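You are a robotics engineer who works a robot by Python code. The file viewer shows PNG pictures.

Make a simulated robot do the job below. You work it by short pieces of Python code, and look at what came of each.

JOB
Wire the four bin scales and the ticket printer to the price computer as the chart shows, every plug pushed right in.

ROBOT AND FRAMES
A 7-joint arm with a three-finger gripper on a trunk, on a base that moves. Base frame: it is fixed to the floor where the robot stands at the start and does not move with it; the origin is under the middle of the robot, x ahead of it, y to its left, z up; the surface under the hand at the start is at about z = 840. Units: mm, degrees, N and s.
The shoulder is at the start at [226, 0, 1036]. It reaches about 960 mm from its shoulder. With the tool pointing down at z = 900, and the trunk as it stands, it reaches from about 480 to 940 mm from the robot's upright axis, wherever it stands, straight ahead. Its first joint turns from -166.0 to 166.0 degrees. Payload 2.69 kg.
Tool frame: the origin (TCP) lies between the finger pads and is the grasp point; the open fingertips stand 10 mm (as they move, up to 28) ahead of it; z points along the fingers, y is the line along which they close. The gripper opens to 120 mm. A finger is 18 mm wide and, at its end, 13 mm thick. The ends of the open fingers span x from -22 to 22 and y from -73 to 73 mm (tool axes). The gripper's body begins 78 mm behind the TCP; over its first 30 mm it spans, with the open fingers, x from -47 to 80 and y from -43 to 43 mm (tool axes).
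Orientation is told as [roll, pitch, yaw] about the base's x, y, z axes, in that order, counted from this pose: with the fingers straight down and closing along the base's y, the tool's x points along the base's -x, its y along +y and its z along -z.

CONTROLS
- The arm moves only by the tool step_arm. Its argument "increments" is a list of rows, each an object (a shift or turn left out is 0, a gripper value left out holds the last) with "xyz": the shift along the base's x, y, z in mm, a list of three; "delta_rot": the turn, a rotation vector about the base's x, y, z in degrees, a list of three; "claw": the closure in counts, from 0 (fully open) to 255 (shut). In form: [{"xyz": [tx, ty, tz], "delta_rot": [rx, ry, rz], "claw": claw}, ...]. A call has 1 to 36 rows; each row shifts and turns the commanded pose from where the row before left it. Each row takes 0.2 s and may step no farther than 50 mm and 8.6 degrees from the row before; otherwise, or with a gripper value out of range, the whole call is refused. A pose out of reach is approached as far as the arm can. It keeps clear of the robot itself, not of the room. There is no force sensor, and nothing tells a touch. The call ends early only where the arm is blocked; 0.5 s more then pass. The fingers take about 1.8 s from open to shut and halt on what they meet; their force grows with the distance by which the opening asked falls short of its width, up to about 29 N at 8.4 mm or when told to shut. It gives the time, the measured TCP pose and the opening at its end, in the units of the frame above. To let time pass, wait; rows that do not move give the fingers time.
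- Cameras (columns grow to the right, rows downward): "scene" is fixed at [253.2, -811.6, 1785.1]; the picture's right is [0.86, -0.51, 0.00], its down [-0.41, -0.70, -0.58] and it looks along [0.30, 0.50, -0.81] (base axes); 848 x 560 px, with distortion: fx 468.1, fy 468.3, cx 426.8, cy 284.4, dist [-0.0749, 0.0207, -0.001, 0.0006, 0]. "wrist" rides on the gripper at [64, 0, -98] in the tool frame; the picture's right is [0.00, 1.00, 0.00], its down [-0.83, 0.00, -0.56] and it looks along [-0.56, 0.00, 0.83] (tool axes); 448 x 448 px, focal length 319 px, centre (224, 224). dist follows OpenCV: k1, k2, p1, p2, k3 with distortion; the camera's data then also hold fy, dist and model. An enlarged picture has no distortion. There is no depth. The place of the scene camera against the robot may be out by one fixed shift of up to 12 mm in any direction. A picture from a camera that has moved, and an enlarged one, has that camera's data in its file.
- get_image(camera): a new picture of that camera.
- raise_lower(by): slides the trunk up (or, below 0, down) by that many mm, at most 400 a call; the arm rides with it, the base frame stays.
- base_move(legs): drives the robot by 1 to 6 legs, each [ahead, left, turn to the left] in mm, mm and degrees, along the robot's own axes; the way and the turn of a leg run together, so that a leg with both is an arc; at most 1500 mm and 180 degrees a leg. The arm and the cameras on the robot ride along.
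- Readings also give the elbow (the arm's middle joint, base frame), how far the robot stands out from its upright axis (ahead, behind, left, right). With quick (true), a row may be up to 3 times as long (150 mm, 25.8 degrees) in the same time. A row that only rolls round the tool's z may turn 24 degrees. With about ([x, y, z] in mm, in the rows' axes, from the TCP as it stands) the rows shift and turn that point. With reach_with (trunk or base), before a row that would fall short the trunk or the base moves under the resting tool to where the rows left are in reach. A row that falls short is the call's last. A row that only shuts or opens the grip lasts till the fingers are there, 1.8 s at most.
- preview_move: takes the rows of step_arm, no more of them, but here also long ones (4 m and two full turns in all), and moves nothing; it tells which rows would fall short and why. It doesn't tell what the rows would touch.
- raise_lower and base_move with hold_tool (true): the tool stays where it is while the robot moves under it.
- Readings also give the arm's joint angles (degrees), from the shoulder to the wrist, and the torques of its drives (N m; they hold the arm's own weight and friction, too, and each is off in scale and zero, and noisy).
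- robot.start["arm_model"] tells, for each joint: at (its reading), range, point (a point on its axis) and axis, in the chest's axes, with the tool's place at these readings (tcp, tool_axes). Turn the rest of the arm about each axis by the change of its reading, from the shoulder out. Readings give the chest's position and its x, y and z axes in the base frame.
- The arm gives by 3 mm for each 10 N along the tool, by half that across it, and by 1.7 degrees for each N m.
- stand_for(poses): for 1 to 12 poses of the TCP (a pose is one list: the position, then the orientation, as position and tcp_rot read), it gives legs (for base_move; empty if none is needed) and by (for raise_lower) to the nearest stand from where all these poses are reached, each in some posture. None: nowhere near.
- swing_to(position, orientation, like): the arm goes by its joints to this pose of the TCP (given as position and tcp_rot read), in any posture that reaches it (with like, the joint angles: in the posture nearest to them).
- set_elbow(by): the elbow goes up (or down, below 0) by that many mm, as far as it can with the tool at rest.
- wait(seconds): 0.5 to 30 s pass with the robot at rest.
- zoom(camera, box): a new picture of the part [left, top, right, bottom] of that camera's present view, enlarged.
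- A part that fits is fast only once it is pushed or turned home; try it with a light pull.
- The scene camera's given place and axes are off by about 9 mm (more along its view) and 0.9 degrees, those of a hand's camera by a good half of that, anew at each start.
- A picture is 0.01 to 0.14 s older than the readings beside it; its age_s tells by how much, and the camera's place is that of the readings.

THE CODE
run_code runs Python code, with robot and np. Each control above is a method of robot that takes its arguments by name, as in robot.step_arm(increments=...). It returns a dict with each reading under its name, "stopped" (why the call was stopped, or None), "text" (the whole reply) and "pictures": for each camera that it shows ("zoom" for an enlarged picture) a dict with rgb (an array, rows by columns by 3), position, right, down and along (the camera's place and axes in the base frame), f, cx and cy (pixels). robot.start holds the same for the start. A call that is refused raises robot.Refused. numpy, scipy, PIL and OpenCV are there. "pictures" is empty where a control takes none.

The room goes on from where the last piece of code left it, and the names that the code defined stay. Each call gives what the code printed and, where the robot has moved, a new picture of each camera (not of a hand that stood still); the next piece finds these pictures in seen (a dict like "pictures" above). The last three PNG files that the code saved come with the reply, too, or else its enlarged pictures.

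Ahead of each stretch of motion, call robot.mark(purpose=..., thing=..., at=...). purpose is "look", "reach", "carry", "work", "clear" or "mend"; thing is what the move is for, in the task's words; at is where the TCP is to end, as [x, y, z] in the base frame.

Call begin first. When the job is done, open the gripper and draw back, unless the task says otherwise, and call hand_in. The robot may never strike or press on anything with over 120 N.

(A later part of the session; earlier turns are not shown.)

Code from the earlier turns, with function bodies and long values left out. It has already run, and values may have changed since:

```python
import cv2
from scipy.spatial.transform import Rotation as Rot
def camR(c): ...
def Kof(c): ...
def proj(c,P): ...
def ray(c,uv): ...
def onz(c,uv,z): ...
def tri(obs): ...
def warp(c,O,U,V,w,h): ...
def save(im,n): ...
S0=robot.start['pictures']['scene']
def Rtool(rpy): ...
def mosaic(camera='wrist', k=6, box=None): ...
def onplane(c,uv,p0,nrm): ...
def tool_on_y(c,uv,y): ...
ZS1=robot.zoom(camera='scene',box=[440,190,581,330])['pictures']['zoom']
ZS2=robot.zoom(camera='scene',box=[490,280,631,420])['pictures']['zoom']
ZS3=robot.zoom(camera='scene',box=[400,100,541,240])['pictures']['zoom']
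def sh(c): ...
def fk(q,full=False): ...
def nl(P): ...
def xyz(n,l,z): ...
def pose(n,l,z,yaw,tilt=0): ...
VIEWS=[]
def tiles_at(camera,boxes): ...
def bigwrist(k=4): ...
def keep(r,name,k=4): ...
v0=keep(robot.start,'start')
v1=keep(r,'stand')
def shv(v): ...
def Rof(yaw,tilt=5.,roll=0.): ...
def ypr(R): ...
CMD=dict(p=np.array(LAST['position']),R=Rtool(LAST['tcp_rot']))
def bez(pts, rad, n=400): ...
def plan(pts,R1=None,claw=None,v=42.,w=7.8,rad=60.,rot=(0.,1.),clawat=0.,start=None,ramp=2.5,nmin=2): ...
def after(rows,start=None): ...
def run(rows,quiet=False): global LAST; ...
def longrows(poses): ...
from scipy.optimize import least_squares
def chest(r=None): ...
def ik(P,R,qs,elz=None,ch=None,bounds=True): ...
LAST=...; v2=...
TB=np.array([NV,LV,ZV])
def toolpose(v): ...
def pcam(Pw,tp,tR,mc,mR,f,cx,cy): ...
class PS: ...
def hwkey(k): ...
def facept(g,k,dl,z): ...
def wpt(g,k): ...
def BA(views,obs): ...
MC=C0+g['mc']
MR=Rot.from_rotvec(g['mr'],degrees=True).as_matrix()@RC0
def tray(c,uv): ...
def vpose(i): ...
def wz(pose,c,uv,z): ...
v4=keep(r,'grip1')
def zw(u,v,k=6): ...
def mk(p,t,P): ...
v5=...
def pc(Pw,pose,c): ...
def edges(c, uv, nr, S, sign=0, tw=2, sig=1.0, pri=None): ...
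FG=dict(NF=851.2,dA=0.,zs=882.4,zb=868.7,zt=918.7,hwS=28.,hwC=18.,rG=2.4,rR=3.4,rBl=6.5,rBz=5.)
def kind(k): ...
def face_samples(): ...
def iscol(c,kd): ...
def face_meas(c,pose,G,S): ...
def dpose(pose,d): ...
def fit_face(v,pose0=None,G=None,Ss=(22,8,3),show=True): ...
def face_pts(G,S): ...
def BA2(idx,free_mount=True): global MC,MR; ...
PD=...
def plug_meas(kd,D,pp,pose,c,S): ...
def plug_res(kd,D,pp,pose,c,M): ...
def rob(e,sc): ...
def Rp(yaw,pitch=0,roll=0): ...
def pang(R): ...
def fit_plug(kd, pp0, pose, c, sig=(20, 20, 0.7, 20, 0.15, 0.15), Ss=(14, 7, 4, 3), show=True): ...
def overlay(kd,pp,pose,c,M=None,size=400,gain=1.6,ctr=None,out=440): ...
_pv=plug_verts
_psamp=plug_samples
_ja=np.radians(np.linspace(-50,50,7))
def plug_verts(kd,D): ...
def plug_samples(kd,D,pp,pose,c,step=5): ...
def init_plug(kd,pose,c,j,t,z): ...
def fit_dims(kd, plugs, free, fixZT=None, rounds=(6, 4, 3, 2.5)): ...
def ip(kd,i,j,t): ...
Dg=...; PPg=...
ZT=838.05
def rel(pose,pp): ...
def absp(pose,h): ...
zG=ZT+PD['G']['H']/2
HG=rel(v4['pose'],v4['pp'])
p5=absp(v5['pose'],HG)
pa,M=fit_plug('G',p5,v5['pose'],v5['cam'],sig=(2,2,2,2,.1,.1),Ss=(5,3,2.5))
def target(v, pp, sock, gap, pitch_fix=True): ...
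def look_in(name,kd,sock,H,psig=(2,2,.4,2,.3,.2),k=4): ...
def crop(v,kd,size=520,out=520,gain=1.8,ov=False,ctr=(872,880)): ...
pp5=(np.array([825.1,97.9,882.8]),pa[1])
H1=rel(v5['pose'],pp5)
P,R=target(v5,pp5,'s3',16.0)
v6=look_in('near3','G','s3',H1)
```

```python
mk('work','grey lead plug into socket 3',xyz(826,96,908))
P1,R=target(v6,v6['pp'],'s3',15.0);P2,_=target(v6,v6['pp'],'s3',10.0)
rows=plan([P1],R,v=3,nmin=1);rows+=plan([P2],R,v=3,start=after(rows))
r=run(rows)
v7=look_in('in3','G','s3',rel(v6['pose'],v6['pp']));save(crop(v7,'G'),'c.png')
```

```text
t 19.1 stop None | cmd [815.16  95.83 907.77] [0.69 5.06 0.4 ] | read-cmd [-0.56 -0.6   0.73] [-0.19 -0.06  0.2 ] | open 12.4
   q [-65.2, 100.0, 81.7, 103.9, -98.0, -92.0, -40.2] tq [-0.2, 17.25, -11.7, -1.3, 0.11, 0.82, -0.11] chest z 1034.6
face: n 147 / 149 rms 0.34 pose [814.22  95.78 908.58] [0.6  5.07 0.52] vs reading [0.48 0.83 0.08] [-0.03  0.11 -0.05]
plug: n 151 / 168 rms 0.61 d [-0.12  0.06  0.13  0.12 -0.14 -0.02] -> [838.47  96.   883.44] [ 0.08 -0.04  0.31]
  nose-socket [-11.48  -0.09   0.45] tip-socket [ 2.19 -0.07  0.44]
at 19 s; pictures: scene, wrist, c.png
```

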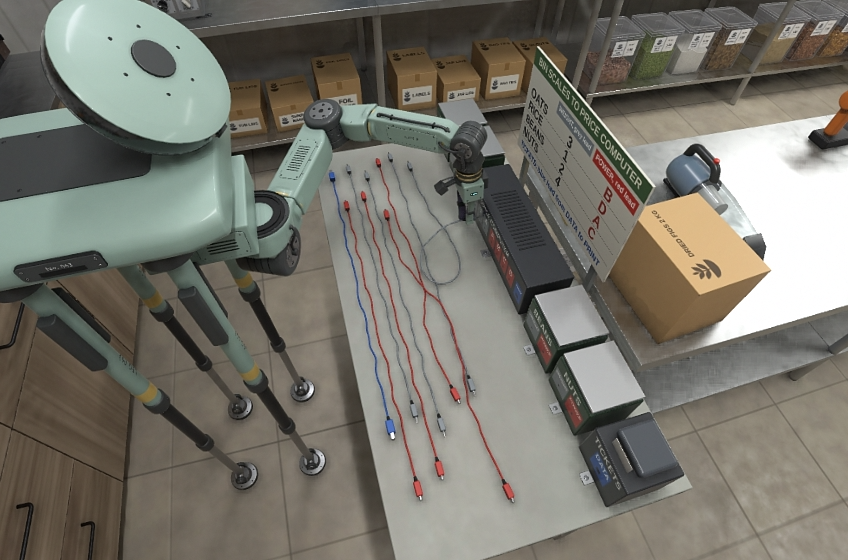

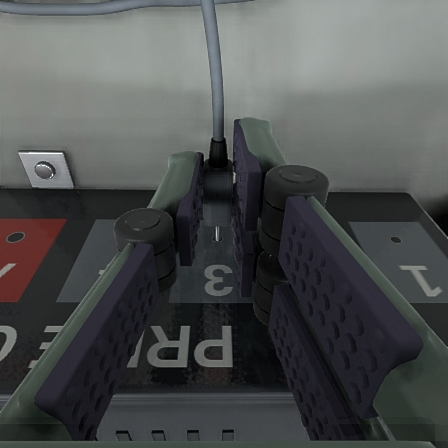

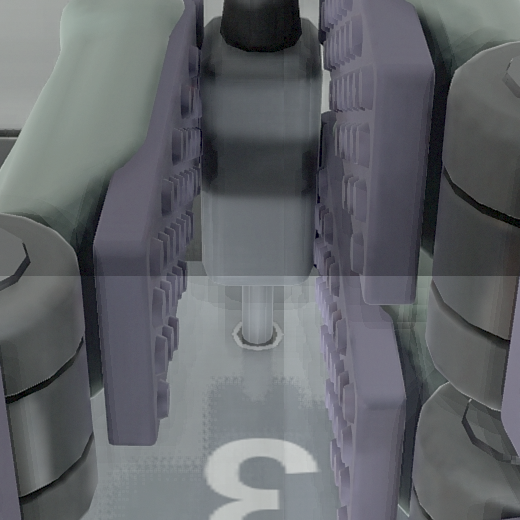

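```python
def force(r,r0,off=(30,0,-25.5)):
    # force that the hand puts on the plug (table axes), from the change of the drives' torques
    cp,cR=chest(r);P,T,pts,axs=fk(np.array(r['joint angles']),True);Pw=TB@(cR@P)+np.array(off);pts=pts@cR.T@TB.T;axs=axs@cR.T@TB.T
    J=np.cross(axs,Pw-pts)/1000;w=1/np.array([.3,.5,.3,.25,.08,.08,.05]);dt=np.array(r['joint torques'])-np.array(r0['joint torques'])
    return np.linalg.lstsq(J*w[:,None],dt*w,rcond=None)[0]
print(force(v7['r'],v6['r']))
r=run(plan([CMD['p']+xyz(6,0,-.2)],v=3));print(force(r,v6['r']))
v8=look_in('in3b','G','s3',rel(v6['pose'],v6['pp']));save(crop(v8,'G'),'c.png')
```

```text
[ 1.63 -1.43 -0.58]
t 20.2 stop None | cmd [821.16  95.83 907.57] [0.69 5.06 0.4 ] | read-cmd [-2.06  0.37  1.93] [-0.39 -0.26  0.2 ] | open 12.4
   q [-64.5, 99.9, 81.9, 102.6, -97.9, -92.2, -39.5] tq [0.29, 16.84, -11.27, -2.53, 0.89, 1.47, -0.13] chest z 1034.6
[ 6.05 -0.74 -2.89]
face: n 151 / 153 rms 0.38 pose [819.34  95.93 908.69] [0.46 4.94 0.49] vs reading [ 0.34 -0.18 -0.53] [ 0.03  0.1  -0.07]
plug: n 140 / 154 rms 0.59 d [-0.12  0.09  0.13  0.18 -0.17 -0.03] -> [843.52  96.1  883.49] [-0.01 -0.19  0.27]
  nose-socket [-6.42  0.01  0.5 ] tip-socket [7.25 0.01 0.46]
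at 20 s; pictures: scene, wrist, c.png
```

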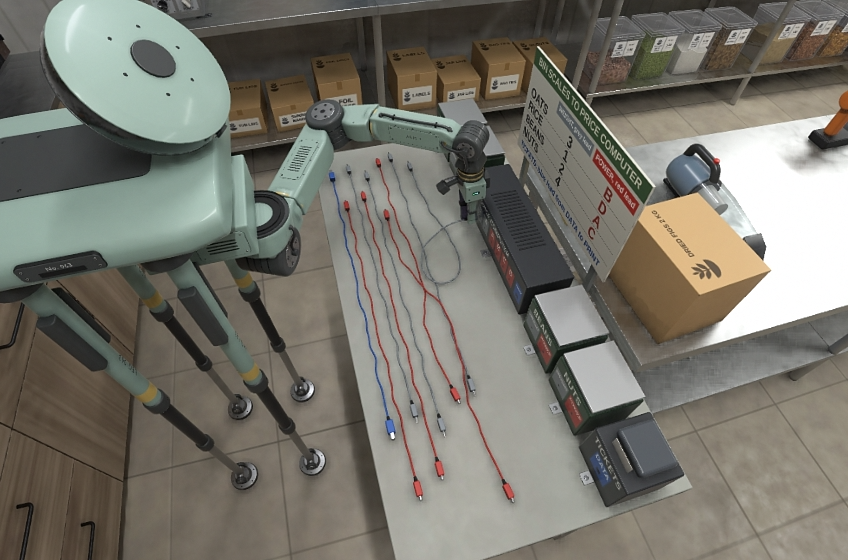

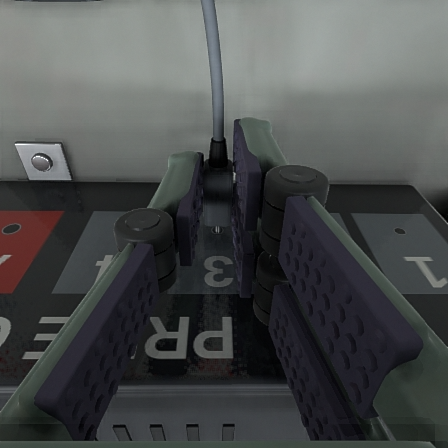

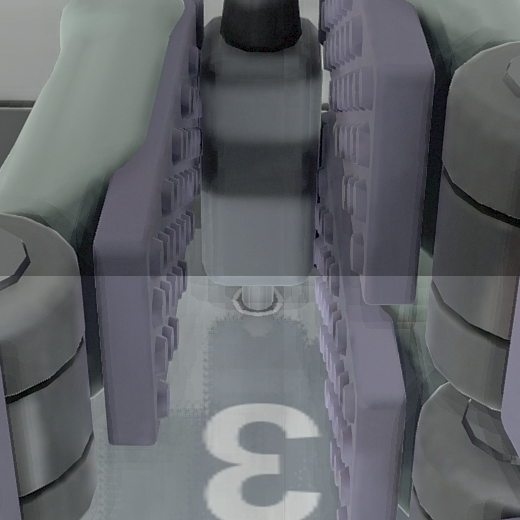

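```python
r=run(plan([CMD['p']+xyz(8,0,.2)],v=3));print(force(r,v6['r']))
v9=look_in('home3','G','s3',rel(v6['pose'],v6['pp']));
ZS=robot.zoom(camera='scene',box=[420,170,420+141.3,170+93.3])['pictures']['zoom']
save(np.hstack([crop(v9,'G'),ZS['rgb'][20:540,100:520]]),'c.png')
```

```text
t 21.5 stop None | cmd [829.16  95.83 907.77] [0.69 5.06 0.4 ] | read-cmd [-2.26 -0.58  1.03] [-0.29 -0.36  0.2 ] | open 12.4
   q [-63.4, 99.8, 82.1, 101.0, -97.9, -92.6, -39.0] tq [1.29, 17.24, -12.89, -3.76, 1.51, 2.64, -0.07] chest z 1034.5
[10.85 -1.57 -1.23]
face: n 152 / 154 rms 0.40 pose [825.47  95.87 908.89] [0.51 4.61 0.52] vs reading [-0.91  0.49 -0.21] [-0.02 -0.02 -0.06]
plug: n 131 / 143 rms 0.63 d [-0.1   0.08  0.07  0.18 -0.16 -0.03] -> [849.53  96.07 883.49] [ 0.04 -0.51  0.3 ]
  nose-socket [-0.41 -0.03  0.5 ] tip-socket [13.25 -0.02  0.38]
at 22 s; pictures: scene, wrist, c.png
```

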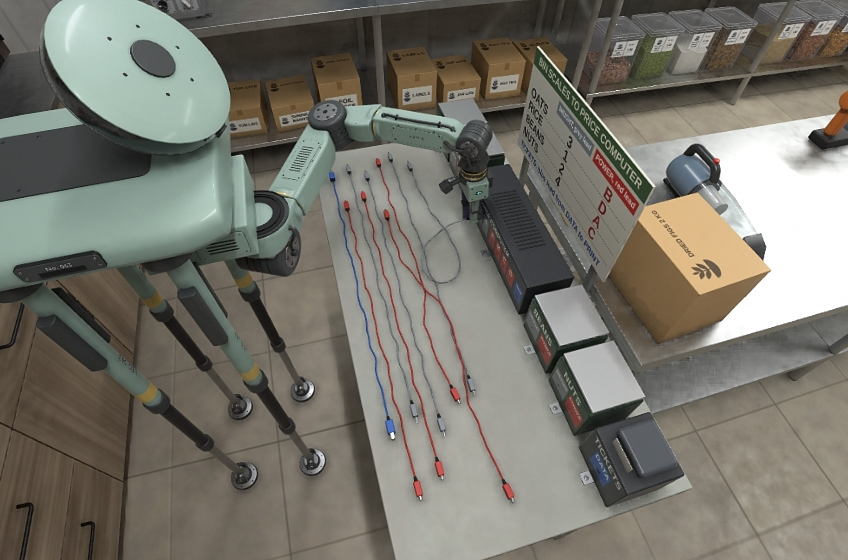

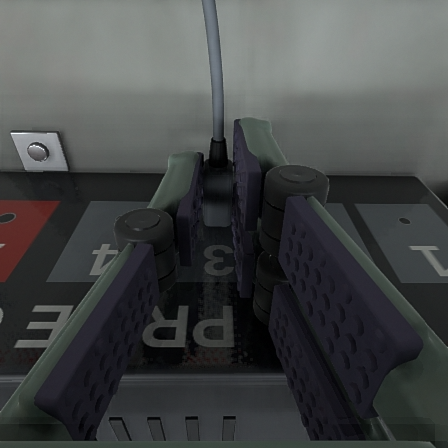

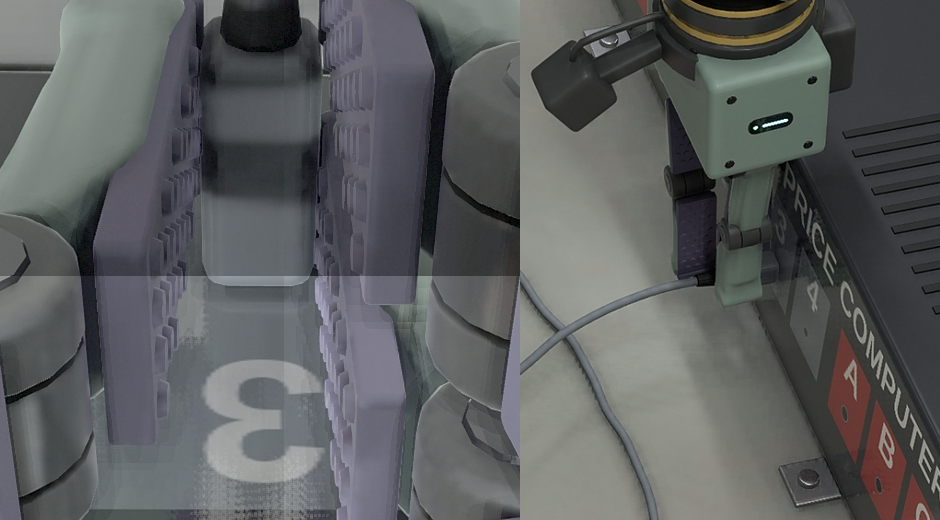

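```python
r=run(plan([CMD['p']+xyz(2,0,0)],v=2));print(force(r,v6['r']))
v10=look_in('home3b','G','s3',rel(v6['pose'],v6['pp']))
r=run(plan([CMD['p']+xyz(-7,0,0)],v=4));print(force(r,v6['r']))
v11=look_in('pull3','G','s3',rel(v6['pose'],v6['pp']))
```

```text
t 22.1 stop None | cmd [831.16  95.83 907.77] [0.69 5.06 0.4 ] | read-cmd [-4.17 -0.55  1.13] [-0.29 -0.76  0.1 ] | open 12.4
   q [-63.2, 99.8, 82.1, 100.7, -97.9, -92.8, -38.9] tq [2.93, 17.78, -13.43, -5.38, 2.48, 4.15, -0.05] chest z 1034.5
[18.09 -2.26 -2.34]
face: n 151 / 152 rms 0.39 pose [825.53  95.88 908.96] [0.48 4.47 0.53] vs reading [-0.74  1.   -0.47] [-0.02  0.19 -0.05]
plug: n 134 / 144 rms 0.63 d [-0.15  0.1   0.15  0.21 -0.15 -0.03] -> [849.48  96.09 883.58] [ 0.04 -0.64  0.31]
  nose-socket [-0.46 -0.    0.59] tip-socket [13.2   0.01  0.44]
t 23.0 stop None | cmd [824.16  95.83 907.77] [0.69 5.06 0.4 ] | read-cmd [ 2.52 -0.53  0.73] [-0.29  0.04  0.1 ] | open 12.4
   q [-63.8, 99.6, 81.8, 101.6, -97.5, -92.4, -39.2] tq [-0.79, 16.79, -11.66, -1.13, 0.02, 0.47, -0.21] chest z 1034.6
[ 0.31 -0.79 -0.32]
face: n 157 / 157 rms 0.42 pose [825.31  95.87 908.66] [0.49 4.98 0.5 ] vs reading [-0.92  0.09 -0.05] [-0.02 -0.07  0.01]
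plug: n 131 / 142 rms 0.62 d [-0.17  0.09  0.15  0.21 -0.18 -0.03] -> [849.47  96.06 883.5 ] [ 0.05 -0.16  0.29]
  nose-socket [-0.48 -0.03  0.51] tip-socket [13.19 -0.02  0.48]
at 23 s; pictures: scene, wrist, 247_zoom.png, 248_zoom.png, 249_zoom.png
```

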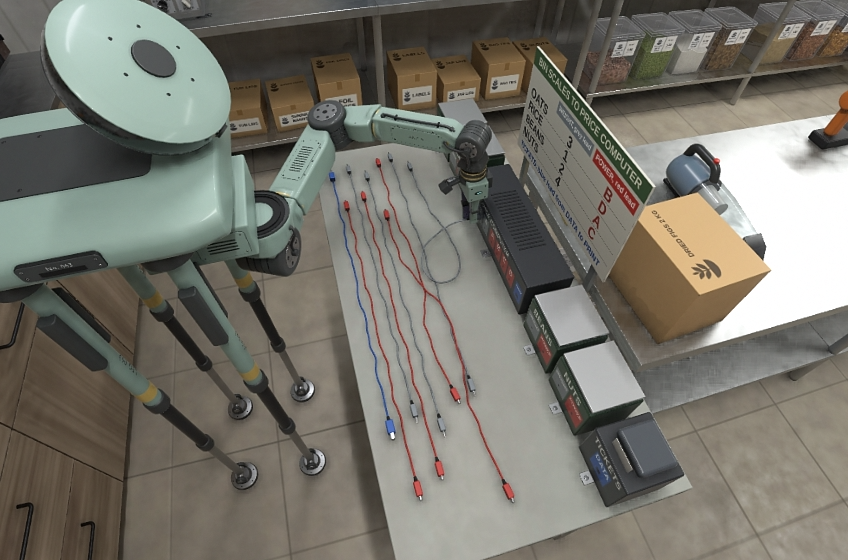

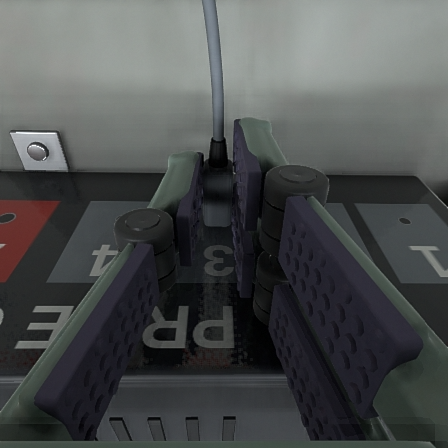

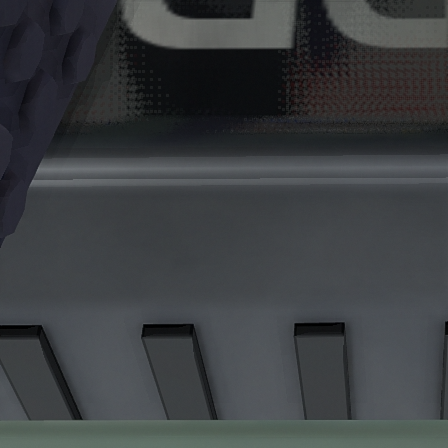

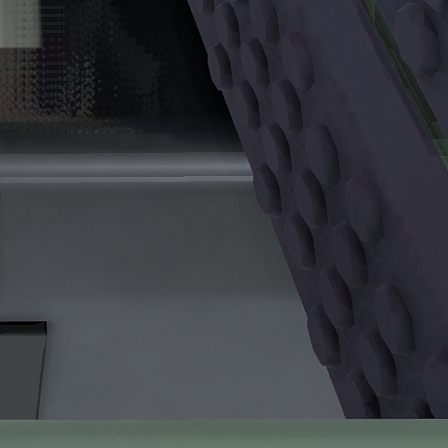

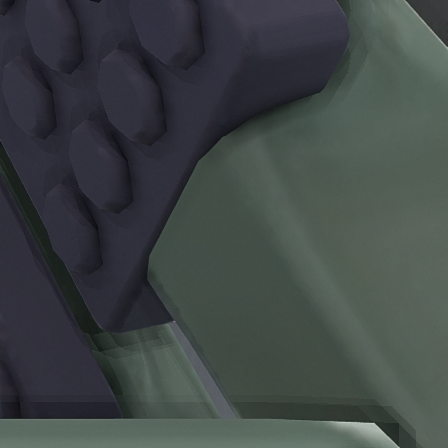

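```python
r=run(plan([CMD['p']+xyz(-1.5,0,0)],v=4));print(force(r,v6['r']))
v12=look_in('pull3b','G','s3',rel(v6['pose'],v6['pp']))
save(crop(v12,'G',out=200),'c.png')
```

```text
t 23.9 stop None | cmd [822.66  95.83 907.77] [0.69 5.06 0.4 ] | read-cmd [3.45 0.45 1.03] [-0.19  0.44  0.1 ] | open 12.4
   q [-64.2, 99.8, 82.3, 102.2, -97.4, -91.4, -39.5] tq [-1.3, 16.68, -10.51, 0.47, -1.23, -0.7, -0.17] chest z 1037.1
[-6.2  -1.53 -0.57]
face: n 151 / 153 rms 0.38 pose [825.03  95.9  908.41] [0.53 5.48 0.42] vs reading [ 0.17  0.21 -0.35] [-0.07  0.03  0.01]
plug: n 133 / 144 rms 0.64 d [-0.13  0.09  0.1   0.21 -0.18 -0.01] -> [849.45  96.06 883.41] [0.08 0.34 0.22]
  nose-socket [-0.5  -0.03  0.42] tip-socket [13.17 -0.01  0.5 ]
at 24 s; pictures: scene, wrist, c.png
```

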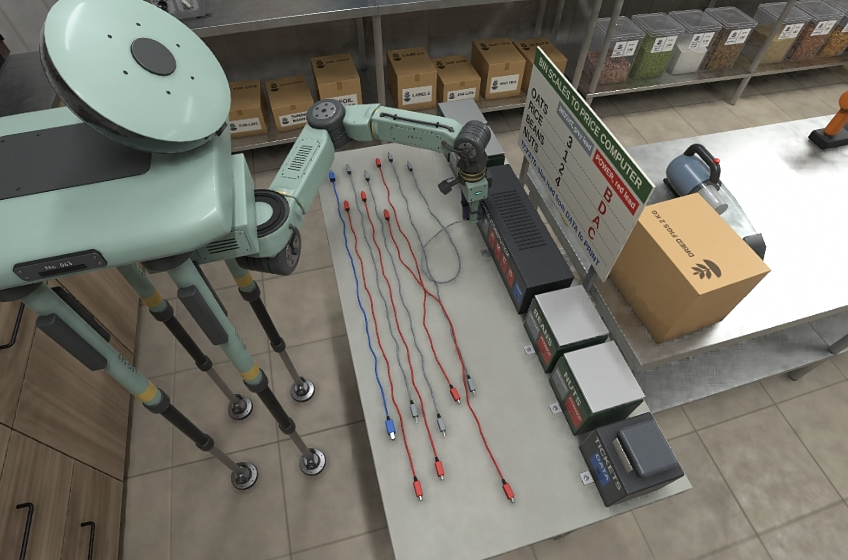

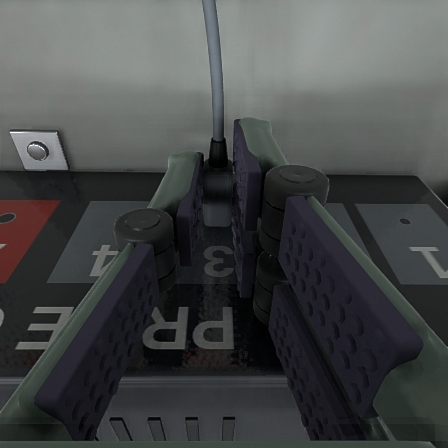

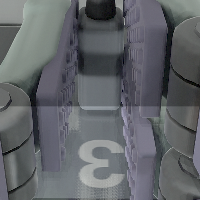

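```python
Dr,PPr,_=fit_dims('R',dict(R4r=(ip('R',1,(180,460),(15,457)),[1]),R3r=(ip('R',1,(305,622),(154,620)),[1]),R1r=(ip('R',1,(755,824),(624,838)),[1]),R2r=(ip('R',2,(674,868),(706,1004)),[2])),['L','W','H','r','pl','pw','cl','cr','rl','r0','r1'],fixZT=.05,rounds=(8,5,3,2.5))
PD['R']=Dr
Db,PPb,_=fit_dims('B',dict(Br=(ip('B',1,(612,383),(431,381)),[0,1])),['L','W','H','r','pl','pw','ph','cl','cr','rl','r0','r1'],fixZT=.05,rounds=(10,6,3,2.5))
PD['B']=Db
ims=[overlay('R',PPr['R3r'],v1['pose'],v1['cam'],size=190,out=300),overlay('R',PPr['R2r'],v2['pose'],v2['cam'],size=190,out=300),overlay('B',PPb['Br'],v1['pose'],v1['cam'],size=220,out=300),overlay('B',PPb['Br'],v0['pose'],v0['cam'],size=220,out=300)]
save(np.hstack(ims),'ov.png')
# scene camera as a pseudo tool pose
def campose(C,Rc): tR=Rc.T@MR;return C-tR@MC,tR
U,_,Vt=np.linalg.svd(camR(S0));SB=(TB@S0['position'],(U@Vt)@TB.T)
pts=[(ZS1,'PRINT',(447,426)),(ZS1,'D',(416,360)),(ZS1,'C',(390,308)),(ZS1,'A',(343,210)),(ZS1,'s4',(319,155)),(ZS1,'s1',(261,26)),(ZS2,'BW',(304,189)),(ZS2,'BP',(349,285)),(ZS2,'NW',(413,421)),(ZS2,'NP',(467,534)),(ZS3,'RP',(380,307))]
obsS=[(c,facept(FG,k,0,FG['zs']),np.array(u)) for c,k,u in pts]
tipof=lambda pp,kd: pp[0]+pp[1][:,0]*PD[kd]['pl']
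obsS+=[(ZS2,tipof(PPg['G2r'],'G'),np.array((77,464))),(ZS2,tipof(PPr['R1r'],'R'),np.array((15,492)))]
def spose(d): return campose(SB[0]+d[:3],SB[1]@Rot.from_rotvec(d[3:],degrees=True).as_matrix())
s=least_squares(lambda d:np.r_[np.concatenate([pc(P,spose(d),c)[0]-u for c,P,u in obsS]),d[:3]/12,d[3:]/1],np.zeros(6));SD=s.x;print(SD,s.fun[:-6].round(1))
def zs_(l,t,k=6): return robot.zoom(camera='scene',box=[l,t,l+848/k,t+565/k])['pictures']['zoom']
ZA=zs_(375,385);ZB=zs_(315,135);ZC=zs_(520,400)
for S in (7,4,2.5):
    SP=spose(SD);Ms=[(kd,pp,ZA,plug_meas(kd,PD[kd],pp,SP,ZA,S)) for kd,pp in (('G',PPg['G3r']),('G',PPg['G4r']),('B',PPb['Br']),('R',PPr['R3r']),('R',PPr['R1r']))]
    Fs=[(c,face_meas(c,SP,FG,S)) for c in (ZS1,ZS2,ZS3,ZC)]
    Fs=[(c,face_pts(FG,m[0])[0],m[1],m[2]) for c,m in Fs if len(m[0])]
    f=lambda d:np.r_[np.concatenate([rob(plug_res(kd,PD[kd],pp,spose(d),c,M),.7) for kd,pp,c,M in Ms]+[rob(((pc(P,spose(d),c)-uv)*nr).sum(1),.7) for c,P,uv,nr in Fs]),d[:3]/12,d[3:]/1]
    SD=least_squares(f,SD).x
SP=spose(SD);print(SD,[round(float(np.median(np.abs(plug_res(kd,PD[kd],pp,SP,c,M)))),2) for kd,pp,c,M in Ms],[(len(P),round(float(np.median(np.abs(((pc(P,SP,c)-uv)*nr).sum(1)))),2)) for c,P,uv,nr in Fs])
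save(ZB['rgb'],'zb.png')
```

```text
ZT 838.05 {'L': 27.84, 'W': 12.88, 'H': 13.07, 'r': 2.6, 'pl': 9.16, 'pw': 2.67, 'ph': 2.67, 'cl': 1.61, 'cr': 1.56, 'rl': 10.37, 'r0': 3.87, 'r1': 2.68, 'rc': 2.3}
{('R4r', 1): 0.13, ('R3r', 1): 0.09, ('R1r', 1): 0.09, ('R2r', 2): 0.11}
ZT 838.05 {'L': 28.15, 'W': 17.23, 'H': 16.17, 'r': 3.35, 'pl': 12.23, 'pw': 4.77, 'ph': 3.66, 'cl': 1.81, 'cr': 4.56, 'rl': 10.24, 'r0': 3.91, 'r1': 2.65, 'rc': 2.5}
{('Br', 0): 0.24, ('Br', 1): 0.39}
[12.54 -5.97  7.66 -0.32  0.88 -0.49] [-0.3 -0.6 -0.1  0.2  1.4  0.1  2.  -0.1  0.1 -0.2 -2.2  1.1 -0.5 -0.2  0.   0.2  0.  -0.2 -0.2  0.7 -0.2 -0.5 -0.5 -0.2  0.5 -0.2]
[ 9.97 -2.52 10.91 -0.11  0.91 -0.33] [0.66, 1.02, 0.41, 0.31, 0.28] [(21, 0.15), (100, 0.05), (15, 0.08), (135, 0.12)]
at 24 s; pictures: ov.png, zb.png
```

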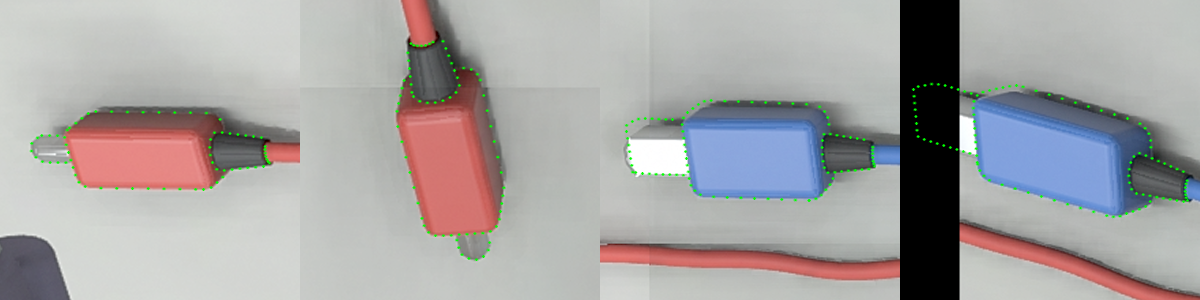

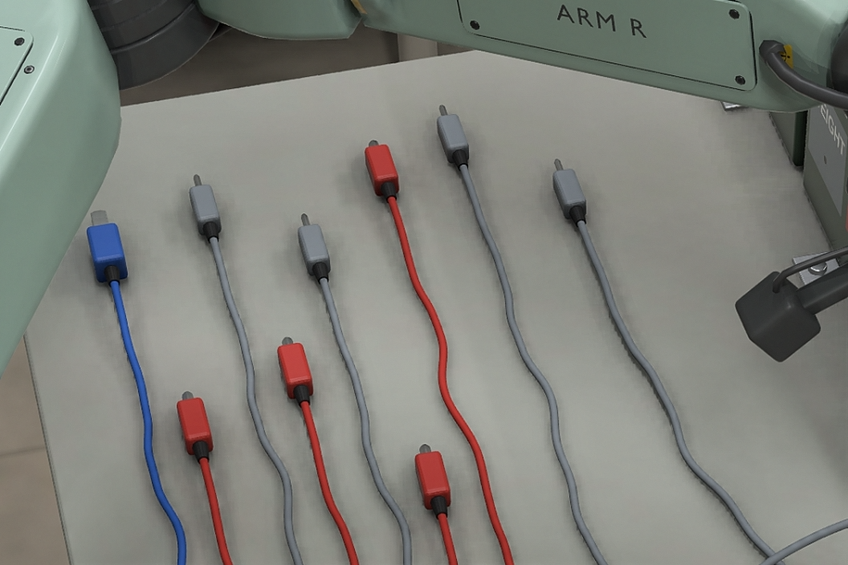

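```python
PD['R'].update(L=27.85,W=12.88,H=13.1,pl=9.3,rl=10.,rc=1.9);PD['B'].update(L=27.9,W=16.9,H=16.1,rl=10.,rc=2.1,pw=4.9,ph=3.6,cr=3.8,r=3.)
AXZ={'G':ZT+6.0,'R':ZT+6.5,'B':ZT+8.0}
def scene_plug(kd,c,j,t,show=False):
    pp=init_plug(kd,SP,c,j,t,AXZ[kd]);return fit_plug(kd,pp,SP,c,sig=(5,5,.05,8,.05,.05),Ss=(6,4,2.5),show=show)[0]
PL={'G2r':PPg['G2r'],'G3r':PPg['G3r'],'G4r':PPg['G4r'],'Br':PPb['Br'],**PPr}
for n,j,t in [('G1l',(582,221),(557,159)),('G2l',(464,165),(442,104)),('R1l',(393,197),(373,140)),('G3l',(324,279),(304,213)),('G4l',(214,238),(196,174)),('Bl',(114,281),(99,211)),('R3l',(304,403),(287,337)),('R4l',(204,458),(187,391)),('R2l',(442,513),(424,444))]:
    PL[n]=scene_plug(n[0],ZB,j,t)
for n,pp in PL.items(): print(n,pp[0],round(pang(pp[1])[0],1))
GX=25.0;GZ=869.5;HOV=42
def grip_tcp(pp,dz=0):
    yaw=pang(pp[1])[0];d=np.array([np.cos(np.radians(yaw)),np.sin(np.radians(yaw)),0]);P=pp[0]-GX*d;P[2]=GZ+dz;return P,yaw
OPEN={'G':203,'R':201,'B':192}
def leave_to(name,via=None,rot=(0.2,0.9),cur='G',top=985,dz=HOV):
    # open, rise off the plug, and go on to above the next plug
    P,yaw=grip_tcp(PL[name],dz);p=nl(CMD['p'])
    mk('clear','seated plug',xyz(p[0]-8,p[1],p[2]+45))
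    run([dict(claw=OPEN[cur])],quiet=True)
    mk('reach','plug of the %s lead'%{'G':'grey','R':'red','B':'blue'}[name[0]],xyz(*grip_tcp(PL[name])[0]))
    s=np.sign(P[1]-p[1]);dist=np.linalg.norm((P-p)[:2])
    pts=[(p[0]-8,p[1],p[2]+50)]+(via or [(p[0]-45,p[1]+s*min(50,dist/4),top),(P[0],P[1],top-15)])+[P]
    rows=plan([xyz(*q) for q in pts],Rof(yaw),rot=rot,rad=45,claw=OPEN[name[0]],clawat=.3)
    pv=robot.preview_move(increments=rows)['text']
    if not pv.startswith('every row'): print(pv);return None
    return run(rows)
def hover_fit(name,Ss=(22,10,5,3),init=None):
    kd=name[0];v=keep(LAST,'hover'+name);v['pose']=toolpose(v);p0=PL[name]
    if init: p0=init_plug(kd,v['pose'],v['cam'],init[0],init[1],AXZ[kd])
    p0=(np.r_[p0[0][:2],AXZ[kd]],p0[1])
    pp,M=fit_plug(kd,p0,v['pose'],v['cam'],sig=(8,8,.5,8,.1,.1),Ss=Ss);v['pp']=pp;return v
r=leave_to('G1l')
vh=hover_fit('G1l');save(crop(vh,'G',size=800,out=500,ov=True,ctr=(876,620),gain=1.4),'c.png')
```

```text
G2r [ 680.27 -359.66  844.28] -91.4
G3r [ 592.32 -427.38  844.28] -89.9
G4r [ 544.97 -383.3   844.28] -89.8
Br [ 487.88 -406.12  846.13] -91.3
R4r [ 512.5  -538.4   844.58] -89.9
R3r [ 563.23 -512.73  844.58] -90.1
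R1r [ 641.94 -370.89  844.58] -81.9
R2r [ 680.78 -589.24  844.58] -84.3
G1l [728.32 403.53 844.05] 90.0
G2l [679.39 461.95 844.05] 90.1
R1l [637.48 445.61 844.55] 90.2
G3l [591.2  393.85 844.05] 90.1
G4l [542.73 438.21 844.05] 90.2
Bl [488.37 415.85 846.05] 90.5
R3l [565.15 308.44 844.55] 89.9
R4l [510.92 282.79 844.55] 90.1
R2l [614.73 218.33 844.55] 87.7
t 28.3 stop None | cmd [728.34 378.53 911.5 ] [90.04  5.    0.  ] | read-cmd [ 3.45  0.06 -0.3 ] [-0.14 -0.2  -0.1 ] | open 24.3
   q [-87.1, 102.7, 86.9, 88.5, -97.8, -93.5, -91.9] tq [-0.7, 19.21, -11.34, -2.51, 0.13, 0.2, -0.14] chest z 1035.4
plug: n 147 / 148 rms 0.45 d [-1.76 -0.79  0.52 -0.12 -0.01 -0.  ] -> [729.11 401.77 844.57] [89.92 -0.01 -0.  ]
at 28 s; pictures: scene, wrist, c.png
```

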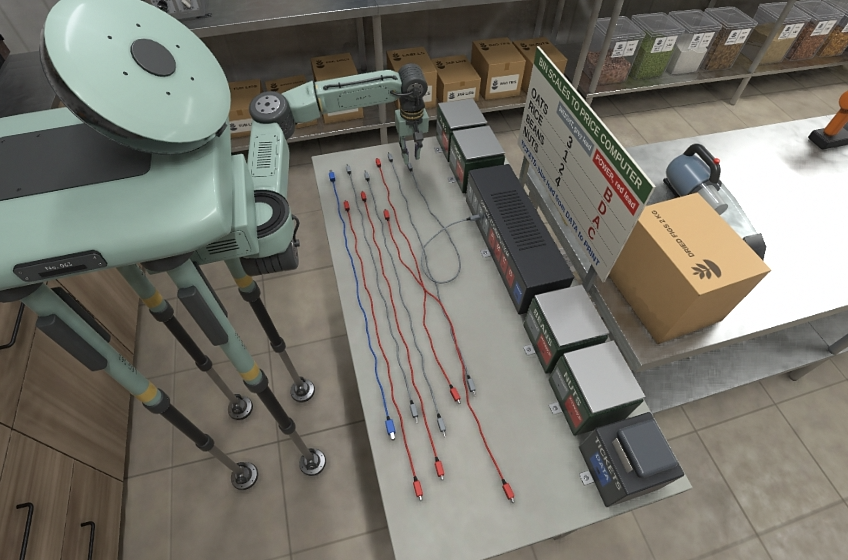

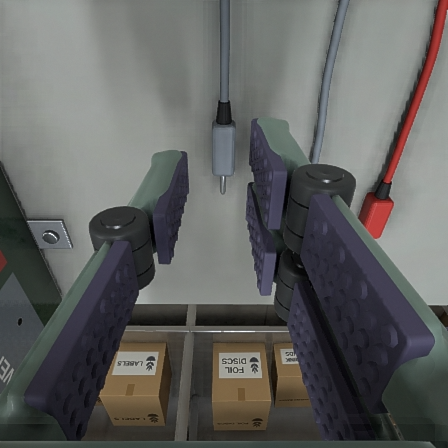

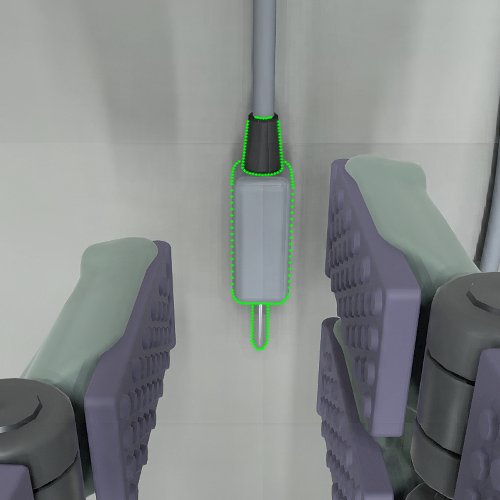

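```python
def resync(v): CMD['p']=TB.T@v['pose'][0];CMD['R']=TB.T@v['pose'][1]
INH={'G':25.5,'R':25.0,'B':23.5}
def descend_grip(name,vh,gx=None):
    kd=name[0];resync(vh);pp=vh['pp'];yaw=pang(pp[1])[0];d=np.array([np.cos(np.radians(yaw)),np.sin(np.radians(yaw)),0])
    P=pp[0]-(gx or GX)*d;P[2]=pp[0][2]+INH[kd];p=vh['pose'][0]
    mid=np.r_[P[:2],P[2]+20]
    rows=plan([xyz(*mid),xyz(*P)],Rof(yaw),v=16,rad=15,rot=(0,.5))+[dict(xyz=[0,0,0]),dict(claw=255)]
    r=run(rows);v=keep(r,'grip'+name);v['pose']=toolpose(v)
    p0=(v['pose'][0]+(gx or GX)*d-np.array([0,0,INH[kd]]),Rp(yaw))
    v['pp'],M=fit_plug(kd,p0,v['pose'],v['cam'],sig=(3,3,.7,3,.1,.1),Ss=(12,6,3,2.5));e=v['pp'][0]-v['pose'][0]
    print('  nose ahead %.2f, side %.2f, below %.2f'%(e@d,np.cross(d,e)[2],-e[2]));return v,rel(v['pose'],v['pp'])
vg,H=descend_grip('G1l',vh);save(crop(vg,'G',ov=True,out=400,ctr=(872,770)),'c.png')
```

```text
t 30.4 stop None | cmd [729.08 376.77 870.07] [89.92  5.    0.  ] | read-cmd [-0.81 -0.14  0.73] [ 0.08  0.2  -0.1 ] | open 12.7
   q [-88.1, 100.0, 89.8, 91.7, -94.7, -90.2, -93.6] tq [-1.23, 19.34, -11.42, -1.6, 0.12, 0.08, -0.15] chest z 1037.7
plug: n 163 / 170 rms 0.66 d [ 0.01 -0.27 -0.34 -0.59 -0.07 -0.03] -> [727.79 401.54 845.01] [89.33 -0.07 -0.03]
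  nose ahead 25.01, side -0.27, below 25.84
at 30 s; pictures: scene, wrist, c.png
```

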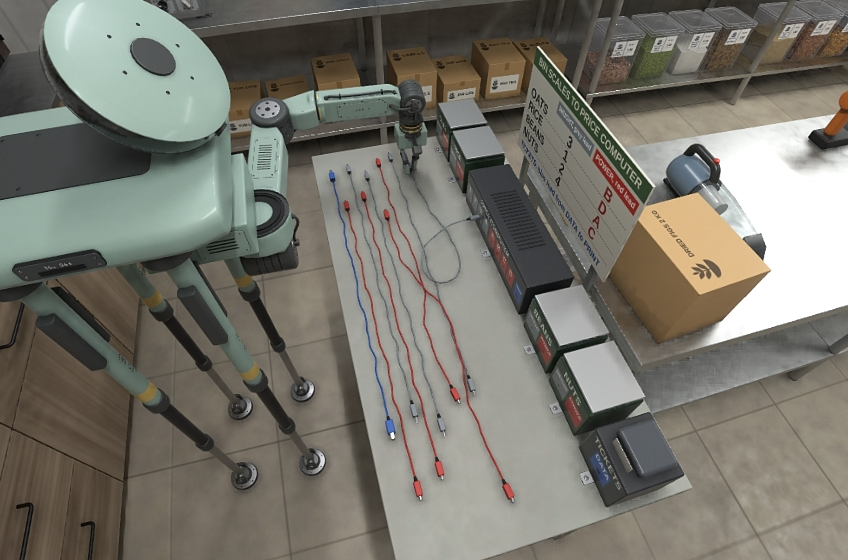

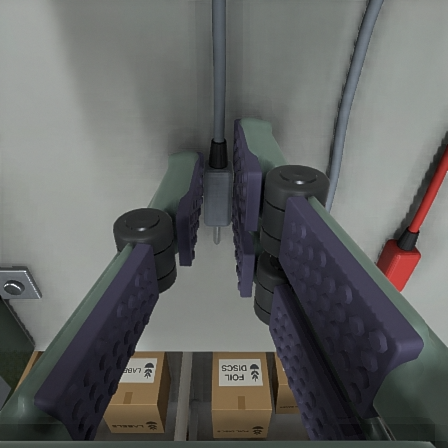

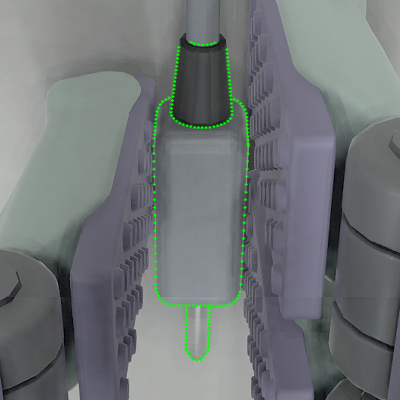

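```python
NAMES=dict(DATA='DATA socket of the ticket printer',NP='POWER socket of the NUTS scale',NW='WEIGHT socket of the NUTS scale',BP='POWER socket of the BEANS scale',BW='WEIGHT socket of the BEANS scale',RP='POWER socket of the RICE scale',RW='WEIGHT socket of the RICE scale',OP='POWER socket of the OATS scale',OW='WEIGHT socket of the OATS scale',PRINT='PRINT socket of the price computer',**{k:'socket %s of the price computer'%k[-1] for k in ('A','B','C','D','s1','s2','s3','s4')})
COL={'G':'grey','R':'red','B':'blue'}
def carry(name,sock,vg,H,via=None,rot=(0.08,0.75),top=None,tipgap=6.):
    kd=name[0];resync(vg);p=nl(CMD['p']);S=facept(FG,sock,0,FG['zs'])
    Rt_=Rp(0)@H[1].T;P=S-np.array([PD[kd]['pl']+tipgap,0,0])-Rt_@H[0];Ph=P+np.array([PD[kd]['pl']+tipgap,0,0])
    mk('carry','%s lead plug to the %s'%(COL[kd],NAMES[sock]),xyz(*Ph))
    dist=np.linalg.norm((P-p)[:2]);top=top or min(970,905+dist*.16)
    if via is None:
        s=np.sign(P[1]-p[1]);dl=min(70,abs(P[1]-p[1])/3)
        via=[(p[0]+(765-p[0])*.6,p[1]+s*dl,top),(765,P[1]-s*dl*.6,top)]
    pts=[(p[0],p[1],p[2]+40)]+via+[(P[0]-22,P[1],P[2]+1),P]
    rows=plan([xyz(*q) for q in pts],TB.T@Rt_,rot=rot,rad=50)+[dict(xyz=[0,0,0])]
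    pv=robot.preview_move(increments=rows)['text']
    if not pv.startswith('every row'): print(pv);return None
    run(rows);return look_in('pre'+sock,kd,sock,H,psig=(2,2,.12,2,.3,.2))
vp=carry('G1l','OW',vg,H);save(crop(vp,'G',ov=True,size=700,out=500,ctr=(872,930)),'c.png')
```

```text
t 34.0 stop None | cmd [804.87 483.01 908.79] [ 0.86  5.26 -0.12] | read-cmd [ 0.16 -1.36 -0.39] [-0.26 -0.26  0.22] | open 11.9
   q [-71.0, 97.4, 85.2, 48.5, -94.1, -93.7, 21.2] tq [-1.2, 25.17, -9.05, -0.17, 0.04, 0.24, -0.14] chest z 1039.7
face: n 79 / 79 rms 0.35 pose [803.41 482.75 908.54] [0.79 4.87 0.2 ] vs reading [-0.22  0.72 -0.1 ] [ 0.02 -0.16  0.05]
plug: n 151 / 163 rms 0.57 d [ 0.03  0.07 -0.01  0.42 -0.19 -0.04] -> [828.3  482.95 882.56] [ 0.39 -0.58  0.28]
  nose-socket [-21.28  -0.06  -0.43] tip-socket [-7.61  0.03 -0.57]
at 34 s; pictures: scene, wrist, c.png
```

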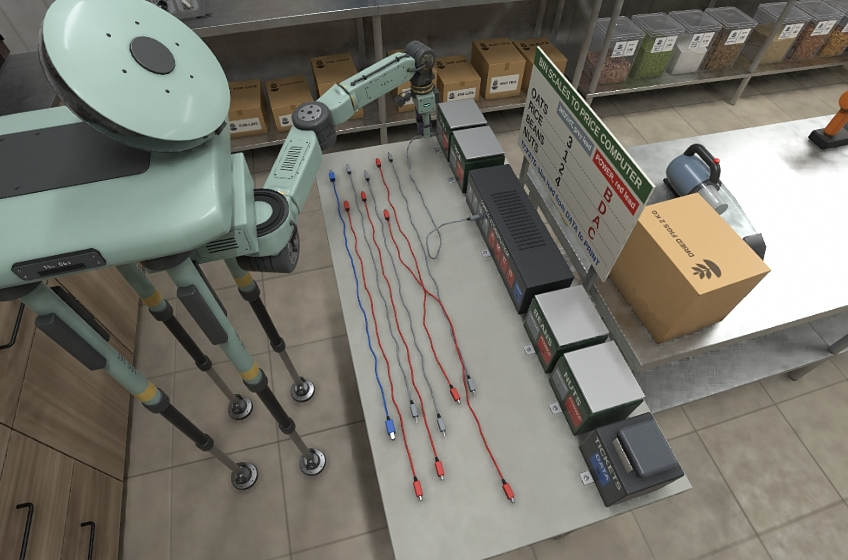

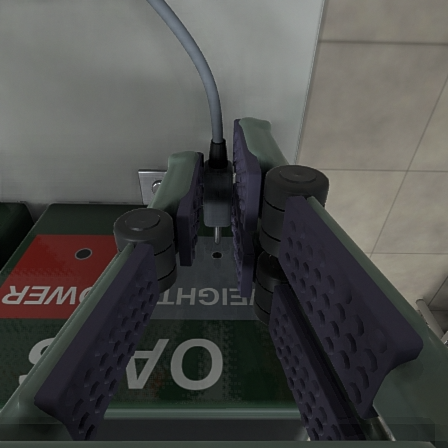

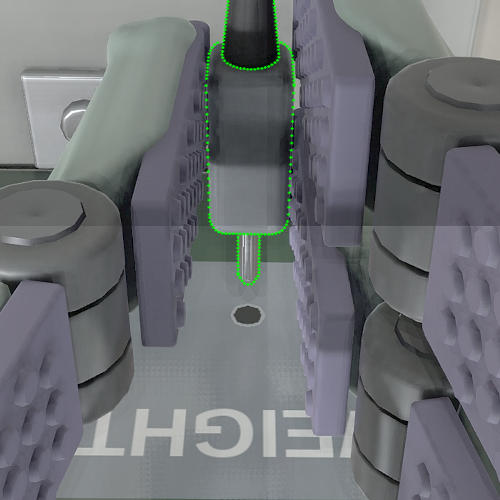

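```python
def insert(name,sock,vp,press=5.0,pull=1.6,first=4.5):
    kd=name[0];pl=PD[kd]['pl'];H=rel(vp['pose'],vp['pp']);resync(vp);S=facept(FG,sock,0,FG['zs'])
    Ph,R=target(vp,vp['pp'],sock,0.);mk('work','%s lead plug into the %s'%(COL[kd],NAMES[sock]),Ph)
    P1,_=target(vp,vp['pp'],sock,pl+2.);P2,_=target(vp,vp['pp'],sock,pl-first)
    rows=plan([P1,P2],R,v=4,rad=1,rot=(0,.4),ramp=1)
    r=run(rows,True);va=look_in('in'+sock,kd,sock,H,psig=(2,2,.12,2,.3,.2));F=force(r,vp['r']);dep=(va['pp'][0]-S)[0]+pl
    print('ENTER depth %.1f'%dep,'F',F)
    if dep<first-2.8 or F[0]>11: print('NOT ENTERED');return va
    r=run(plan([CMD['p']+xyz(pl-first+press,0,0)],v=4,ramp=1),True);vb=look_in('home'+sock,kd,sock,H,psig=(2,2,.12,2,.3,.2));F=force(r,vp['r']);gap=(S-vb['pp'][0])[0]
    print('HOME gap %.2f'%gap,'F',F)
    if gap>.7: print('NOT HOME');return vb
    r=run(plan([CMD['p']+xyz(-press-pull-gap,0,0)],v=4,ramp=1),True);vc=look_in('pull'+sock,kd,sock,H,psig=(2,2,.12,2,.3,.2));F=force(r,vp['r'])
    print('PULL gap %.2f'%(S-vc['pp'][0])[0],'F',F);return vc
vi=insert('G1l','OW',vp);save(crop(vi,'G',out=400),'c.png')
```

```text
face: n 62 / 62 rms 0.35 pose [813.59 483.32 909.32] [ 0.25  5.38 -0.03] vs reading [-0.65  1.16 -0.02] [ 0.13 -0.11  0.08]
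plug: n 143 / 158 rms 0.60 d [-0.04 -0.01 -0.01  0.   -0.2  -0.06] -> [838.68 483.16 883.55] [-0.18 -0.27 -0.  ]
  nose-socket [-10.9    0.14   0.56] tip-socket [2.77 0.1  0.5 ]
ENTER depth 2.8 F [ 3.26  1.83 -1.32]
face: n 55 / 56 rms 0.39 pose [823.93 483.42 909.84] [ 0.32  4.92 -0.06] vs reading [0.3  0.6  0.27] [0.03 0.16 0.1 ]
plug: n 121 / 133 rms 0.60 d [-0.05  0.01 -0.    0.04 -0.18 -0.05] -> [848.8  483.29 883.88] [-0.07 -0.71 -0.03]
  nose-socket [-0.78  0.28  0.89] tip-socket [12.88  0.27  0.72]
HOME gap 0.78 F [14.19  4.94 -2.11]
NOT HOME
at 36 s; pictures: scene, wrist, c.png
```

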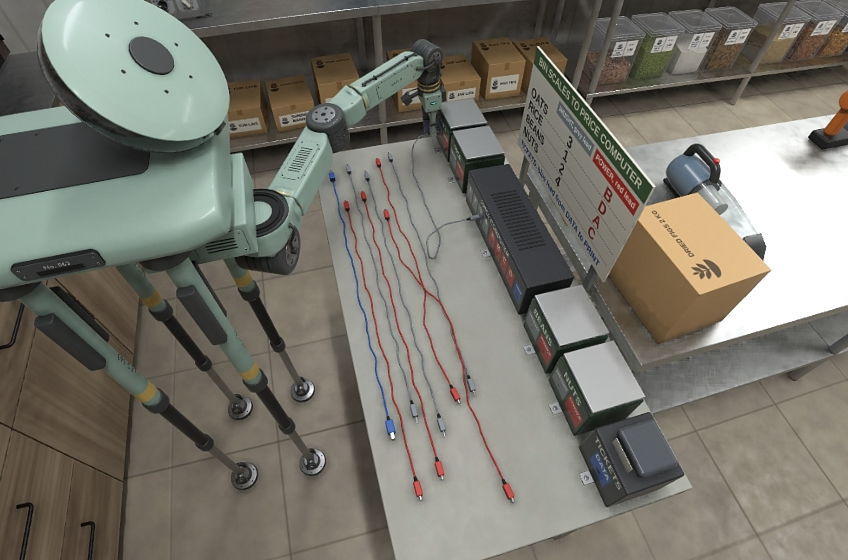

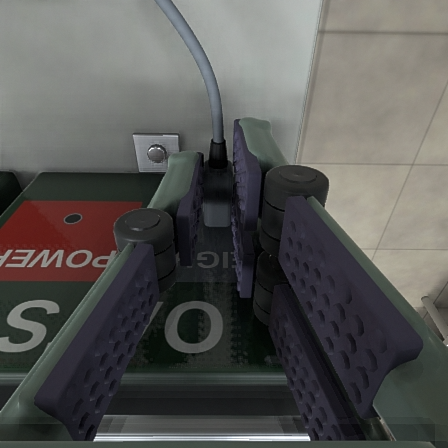

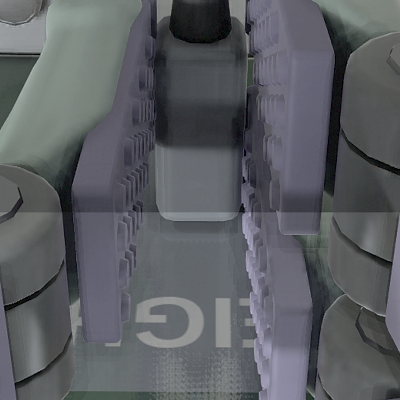

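```python
ZB_={'G':.5,'R':.5,'B':.5}
_target=target
def target(v,pp,sock,gap):
    P,R=_target(v,pp,sock,gap);return P+np.array([0,0,ZB_[kind(sock)]]),R
def gapof(v,sock):
    e=v['pp'][0]-facept(FG,sock,0,FG['zs']);return -e[0]-.71*e[2]
def pull(name,sock,vp,back):
    kd=name[0];r=run(plan([CMD['p']+xyz(-back,0,0)],v=4,ramp=1),True);vc=look_in('pull'+sock,kd,sock,rel(vp['pose'],vp['pp']),psig=(2,2,.12,2,.3,.2),)
    print('PULL gap %.2f'%gapof(vc,sock),'F',force(r,vp['r']));return vc
def insert(name,sock,vp,press=5.0,pl_=1.8,first=4.5):
    kd=name[0];pl=PD[kd]['pl'];H=rel(vp['pose'],vp['pp']);resync(vp);S=facept(FG,sock,0,FG['zs'])
    Ph,R=target(vp,vp['pp'],sock,0.);mk('work','%s lead plug into the %s'%(COL[kd],NAMES[sock]),Ph)
    P1,_=target(vp,vp['pp'],sock,pl+2.);P2,_=target(vp,vp['pp'],sock,pl-first)
    rows=plan([P1,P2],R,v=4,rad=1,rot=(0,.4),ramp=1)
    r=run(rows,True);va=look_in('in'+sock,kd,sock,H,psig=(2,2,.12,2,.3,.2));F=force(r,vp['r']);dep=pl-gapof(va,sock)
    print('ENTER depth %.1f'%dep,'F',F)
    if dep<first-2.6 or F[0]>11: print('NOT ENTERED');return va
    r=run(plan([CMD['p']+xyz(pl-first+press,0,0)],v=4,ramp=1),True);vb=look_in('home'+sock,kd,sock,H,psig=(2,2,.12,2,.3,.2));F=force(r,vp['r']);gap=gapof(vb,sock)
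    print('HOME gap %.2f'%gap,'F',F)
    if gap>.4: print('NOT HOME');return vb
    return pull(name,sock,vp,press+pl_+.6)
vi=pull('G1l','OW',vp,7.4);save(crop(vi,'G',out=100),'c.png')
```

```text
face: n 53 / 53 rms 0.40 pose [823.57 483.3  909.48] [0.31 5.63 0.25] vs reading [0.07 0.73 0.54] [ 0.04 -0.19  0.21]
plug: n 128 / 139 rms 0.56 d [-0.03  0.01 -0.02  0.02 -0.21 -0.04] -> [848.78 483.32 883.81] [-0.08 -0.03  0.29]
  nose-socket [-0.8   0.31  0.82] tip-socket [12.87  0.29  0.82]
PULL gap 0.22 F [-0.83  0.12 -2.17]
at 37 s; pictures: scene, wrist, c.png
```

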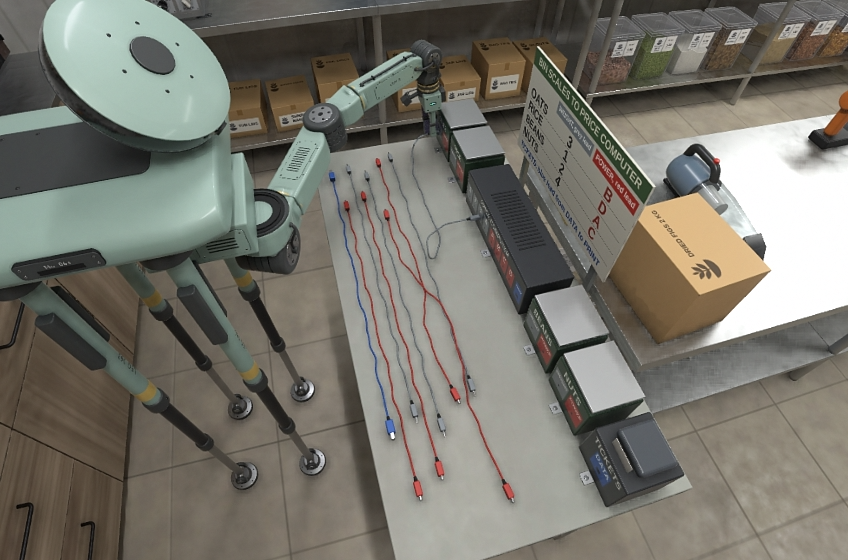

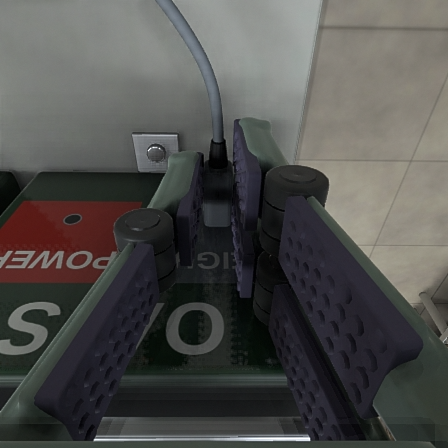

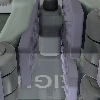

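```python
def resync_read():
    CMD['p']=np.array(LAST['position']);CMD['R']=Rtool(LAST['tcp_rot'])
def leave_to(name,via=None,rot=(0.2,0.9),cur='G',top=985,dz=HOV):
    P,yaw=grip_tcp(PL[name],dz);p=nl(CMD['p'])
    mk('clear','seated plug',xyz(p[0]-8,p[1],p[2]+45))
    run([dict(claw=OPEN[cur])],quiet=True);resync_read();p=nl(CMD['p'])
    mk('reach','plug of the %s lead'%COL[name[0]],xyz(*grip_tcp(PL[name])[0]))
    s=np.sign(P[1]-p[1]);dist=np.linalg.norm((P-p)[:2]);u=(P-p)/dist
    pts=[(p[0]-8,p[1],p[2]+50)]+(via or [(p[0]-45,p[1]+s*min(50,dist/5),top),(P[0]-u[0]*25,P[1]-u[1]*25,top-20)])+[P]
    rows=plan([xyz(*q) for q in pts],Rof(yaw),rot=rot,rad=45,claw=OPEN[name[0]],clawat=.3)
    pv=robot.preview_move(increments=rows)['text']
    if not pv.startswith('every row'): print(pv);return None
    return run(rows)
def hov_pic(v,kd): return crop(v,kd,size=900,out=450,ov=True,ctr=(876,620),gain=1.4)
r=leave_to('R2r',rot=(.15,.95))
vh=hover_fit('R2r');save(hov_pic(vh,'R'),'c.png')
```

```text
t 44.2 stop None | cmd [ 678.29 -564.37  911.5 ] [-84.29   5.     0.  ] | read-cmd [-2.87  0.81  0.7 ] [-0.11  0.   -0.4 ] | open 25.2
   q [24.2, 102.2, 91.0, 62.9, -101.4, -89.7, -3.0] tq [-1.55, 23.4, -10.42, -1.45, 0.08, 0.3, -0.21] chest z 1033.7
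plug: n 137 / 137 rms 0.50 d [ 0.34 -0.39  0.42  0.13  0.02 -0.  ] -> [ 680.42 -589.62  844.97] [-84.16   0.02  -0.  ]
at 44 s; pictures: scene, wrist, c.png
```

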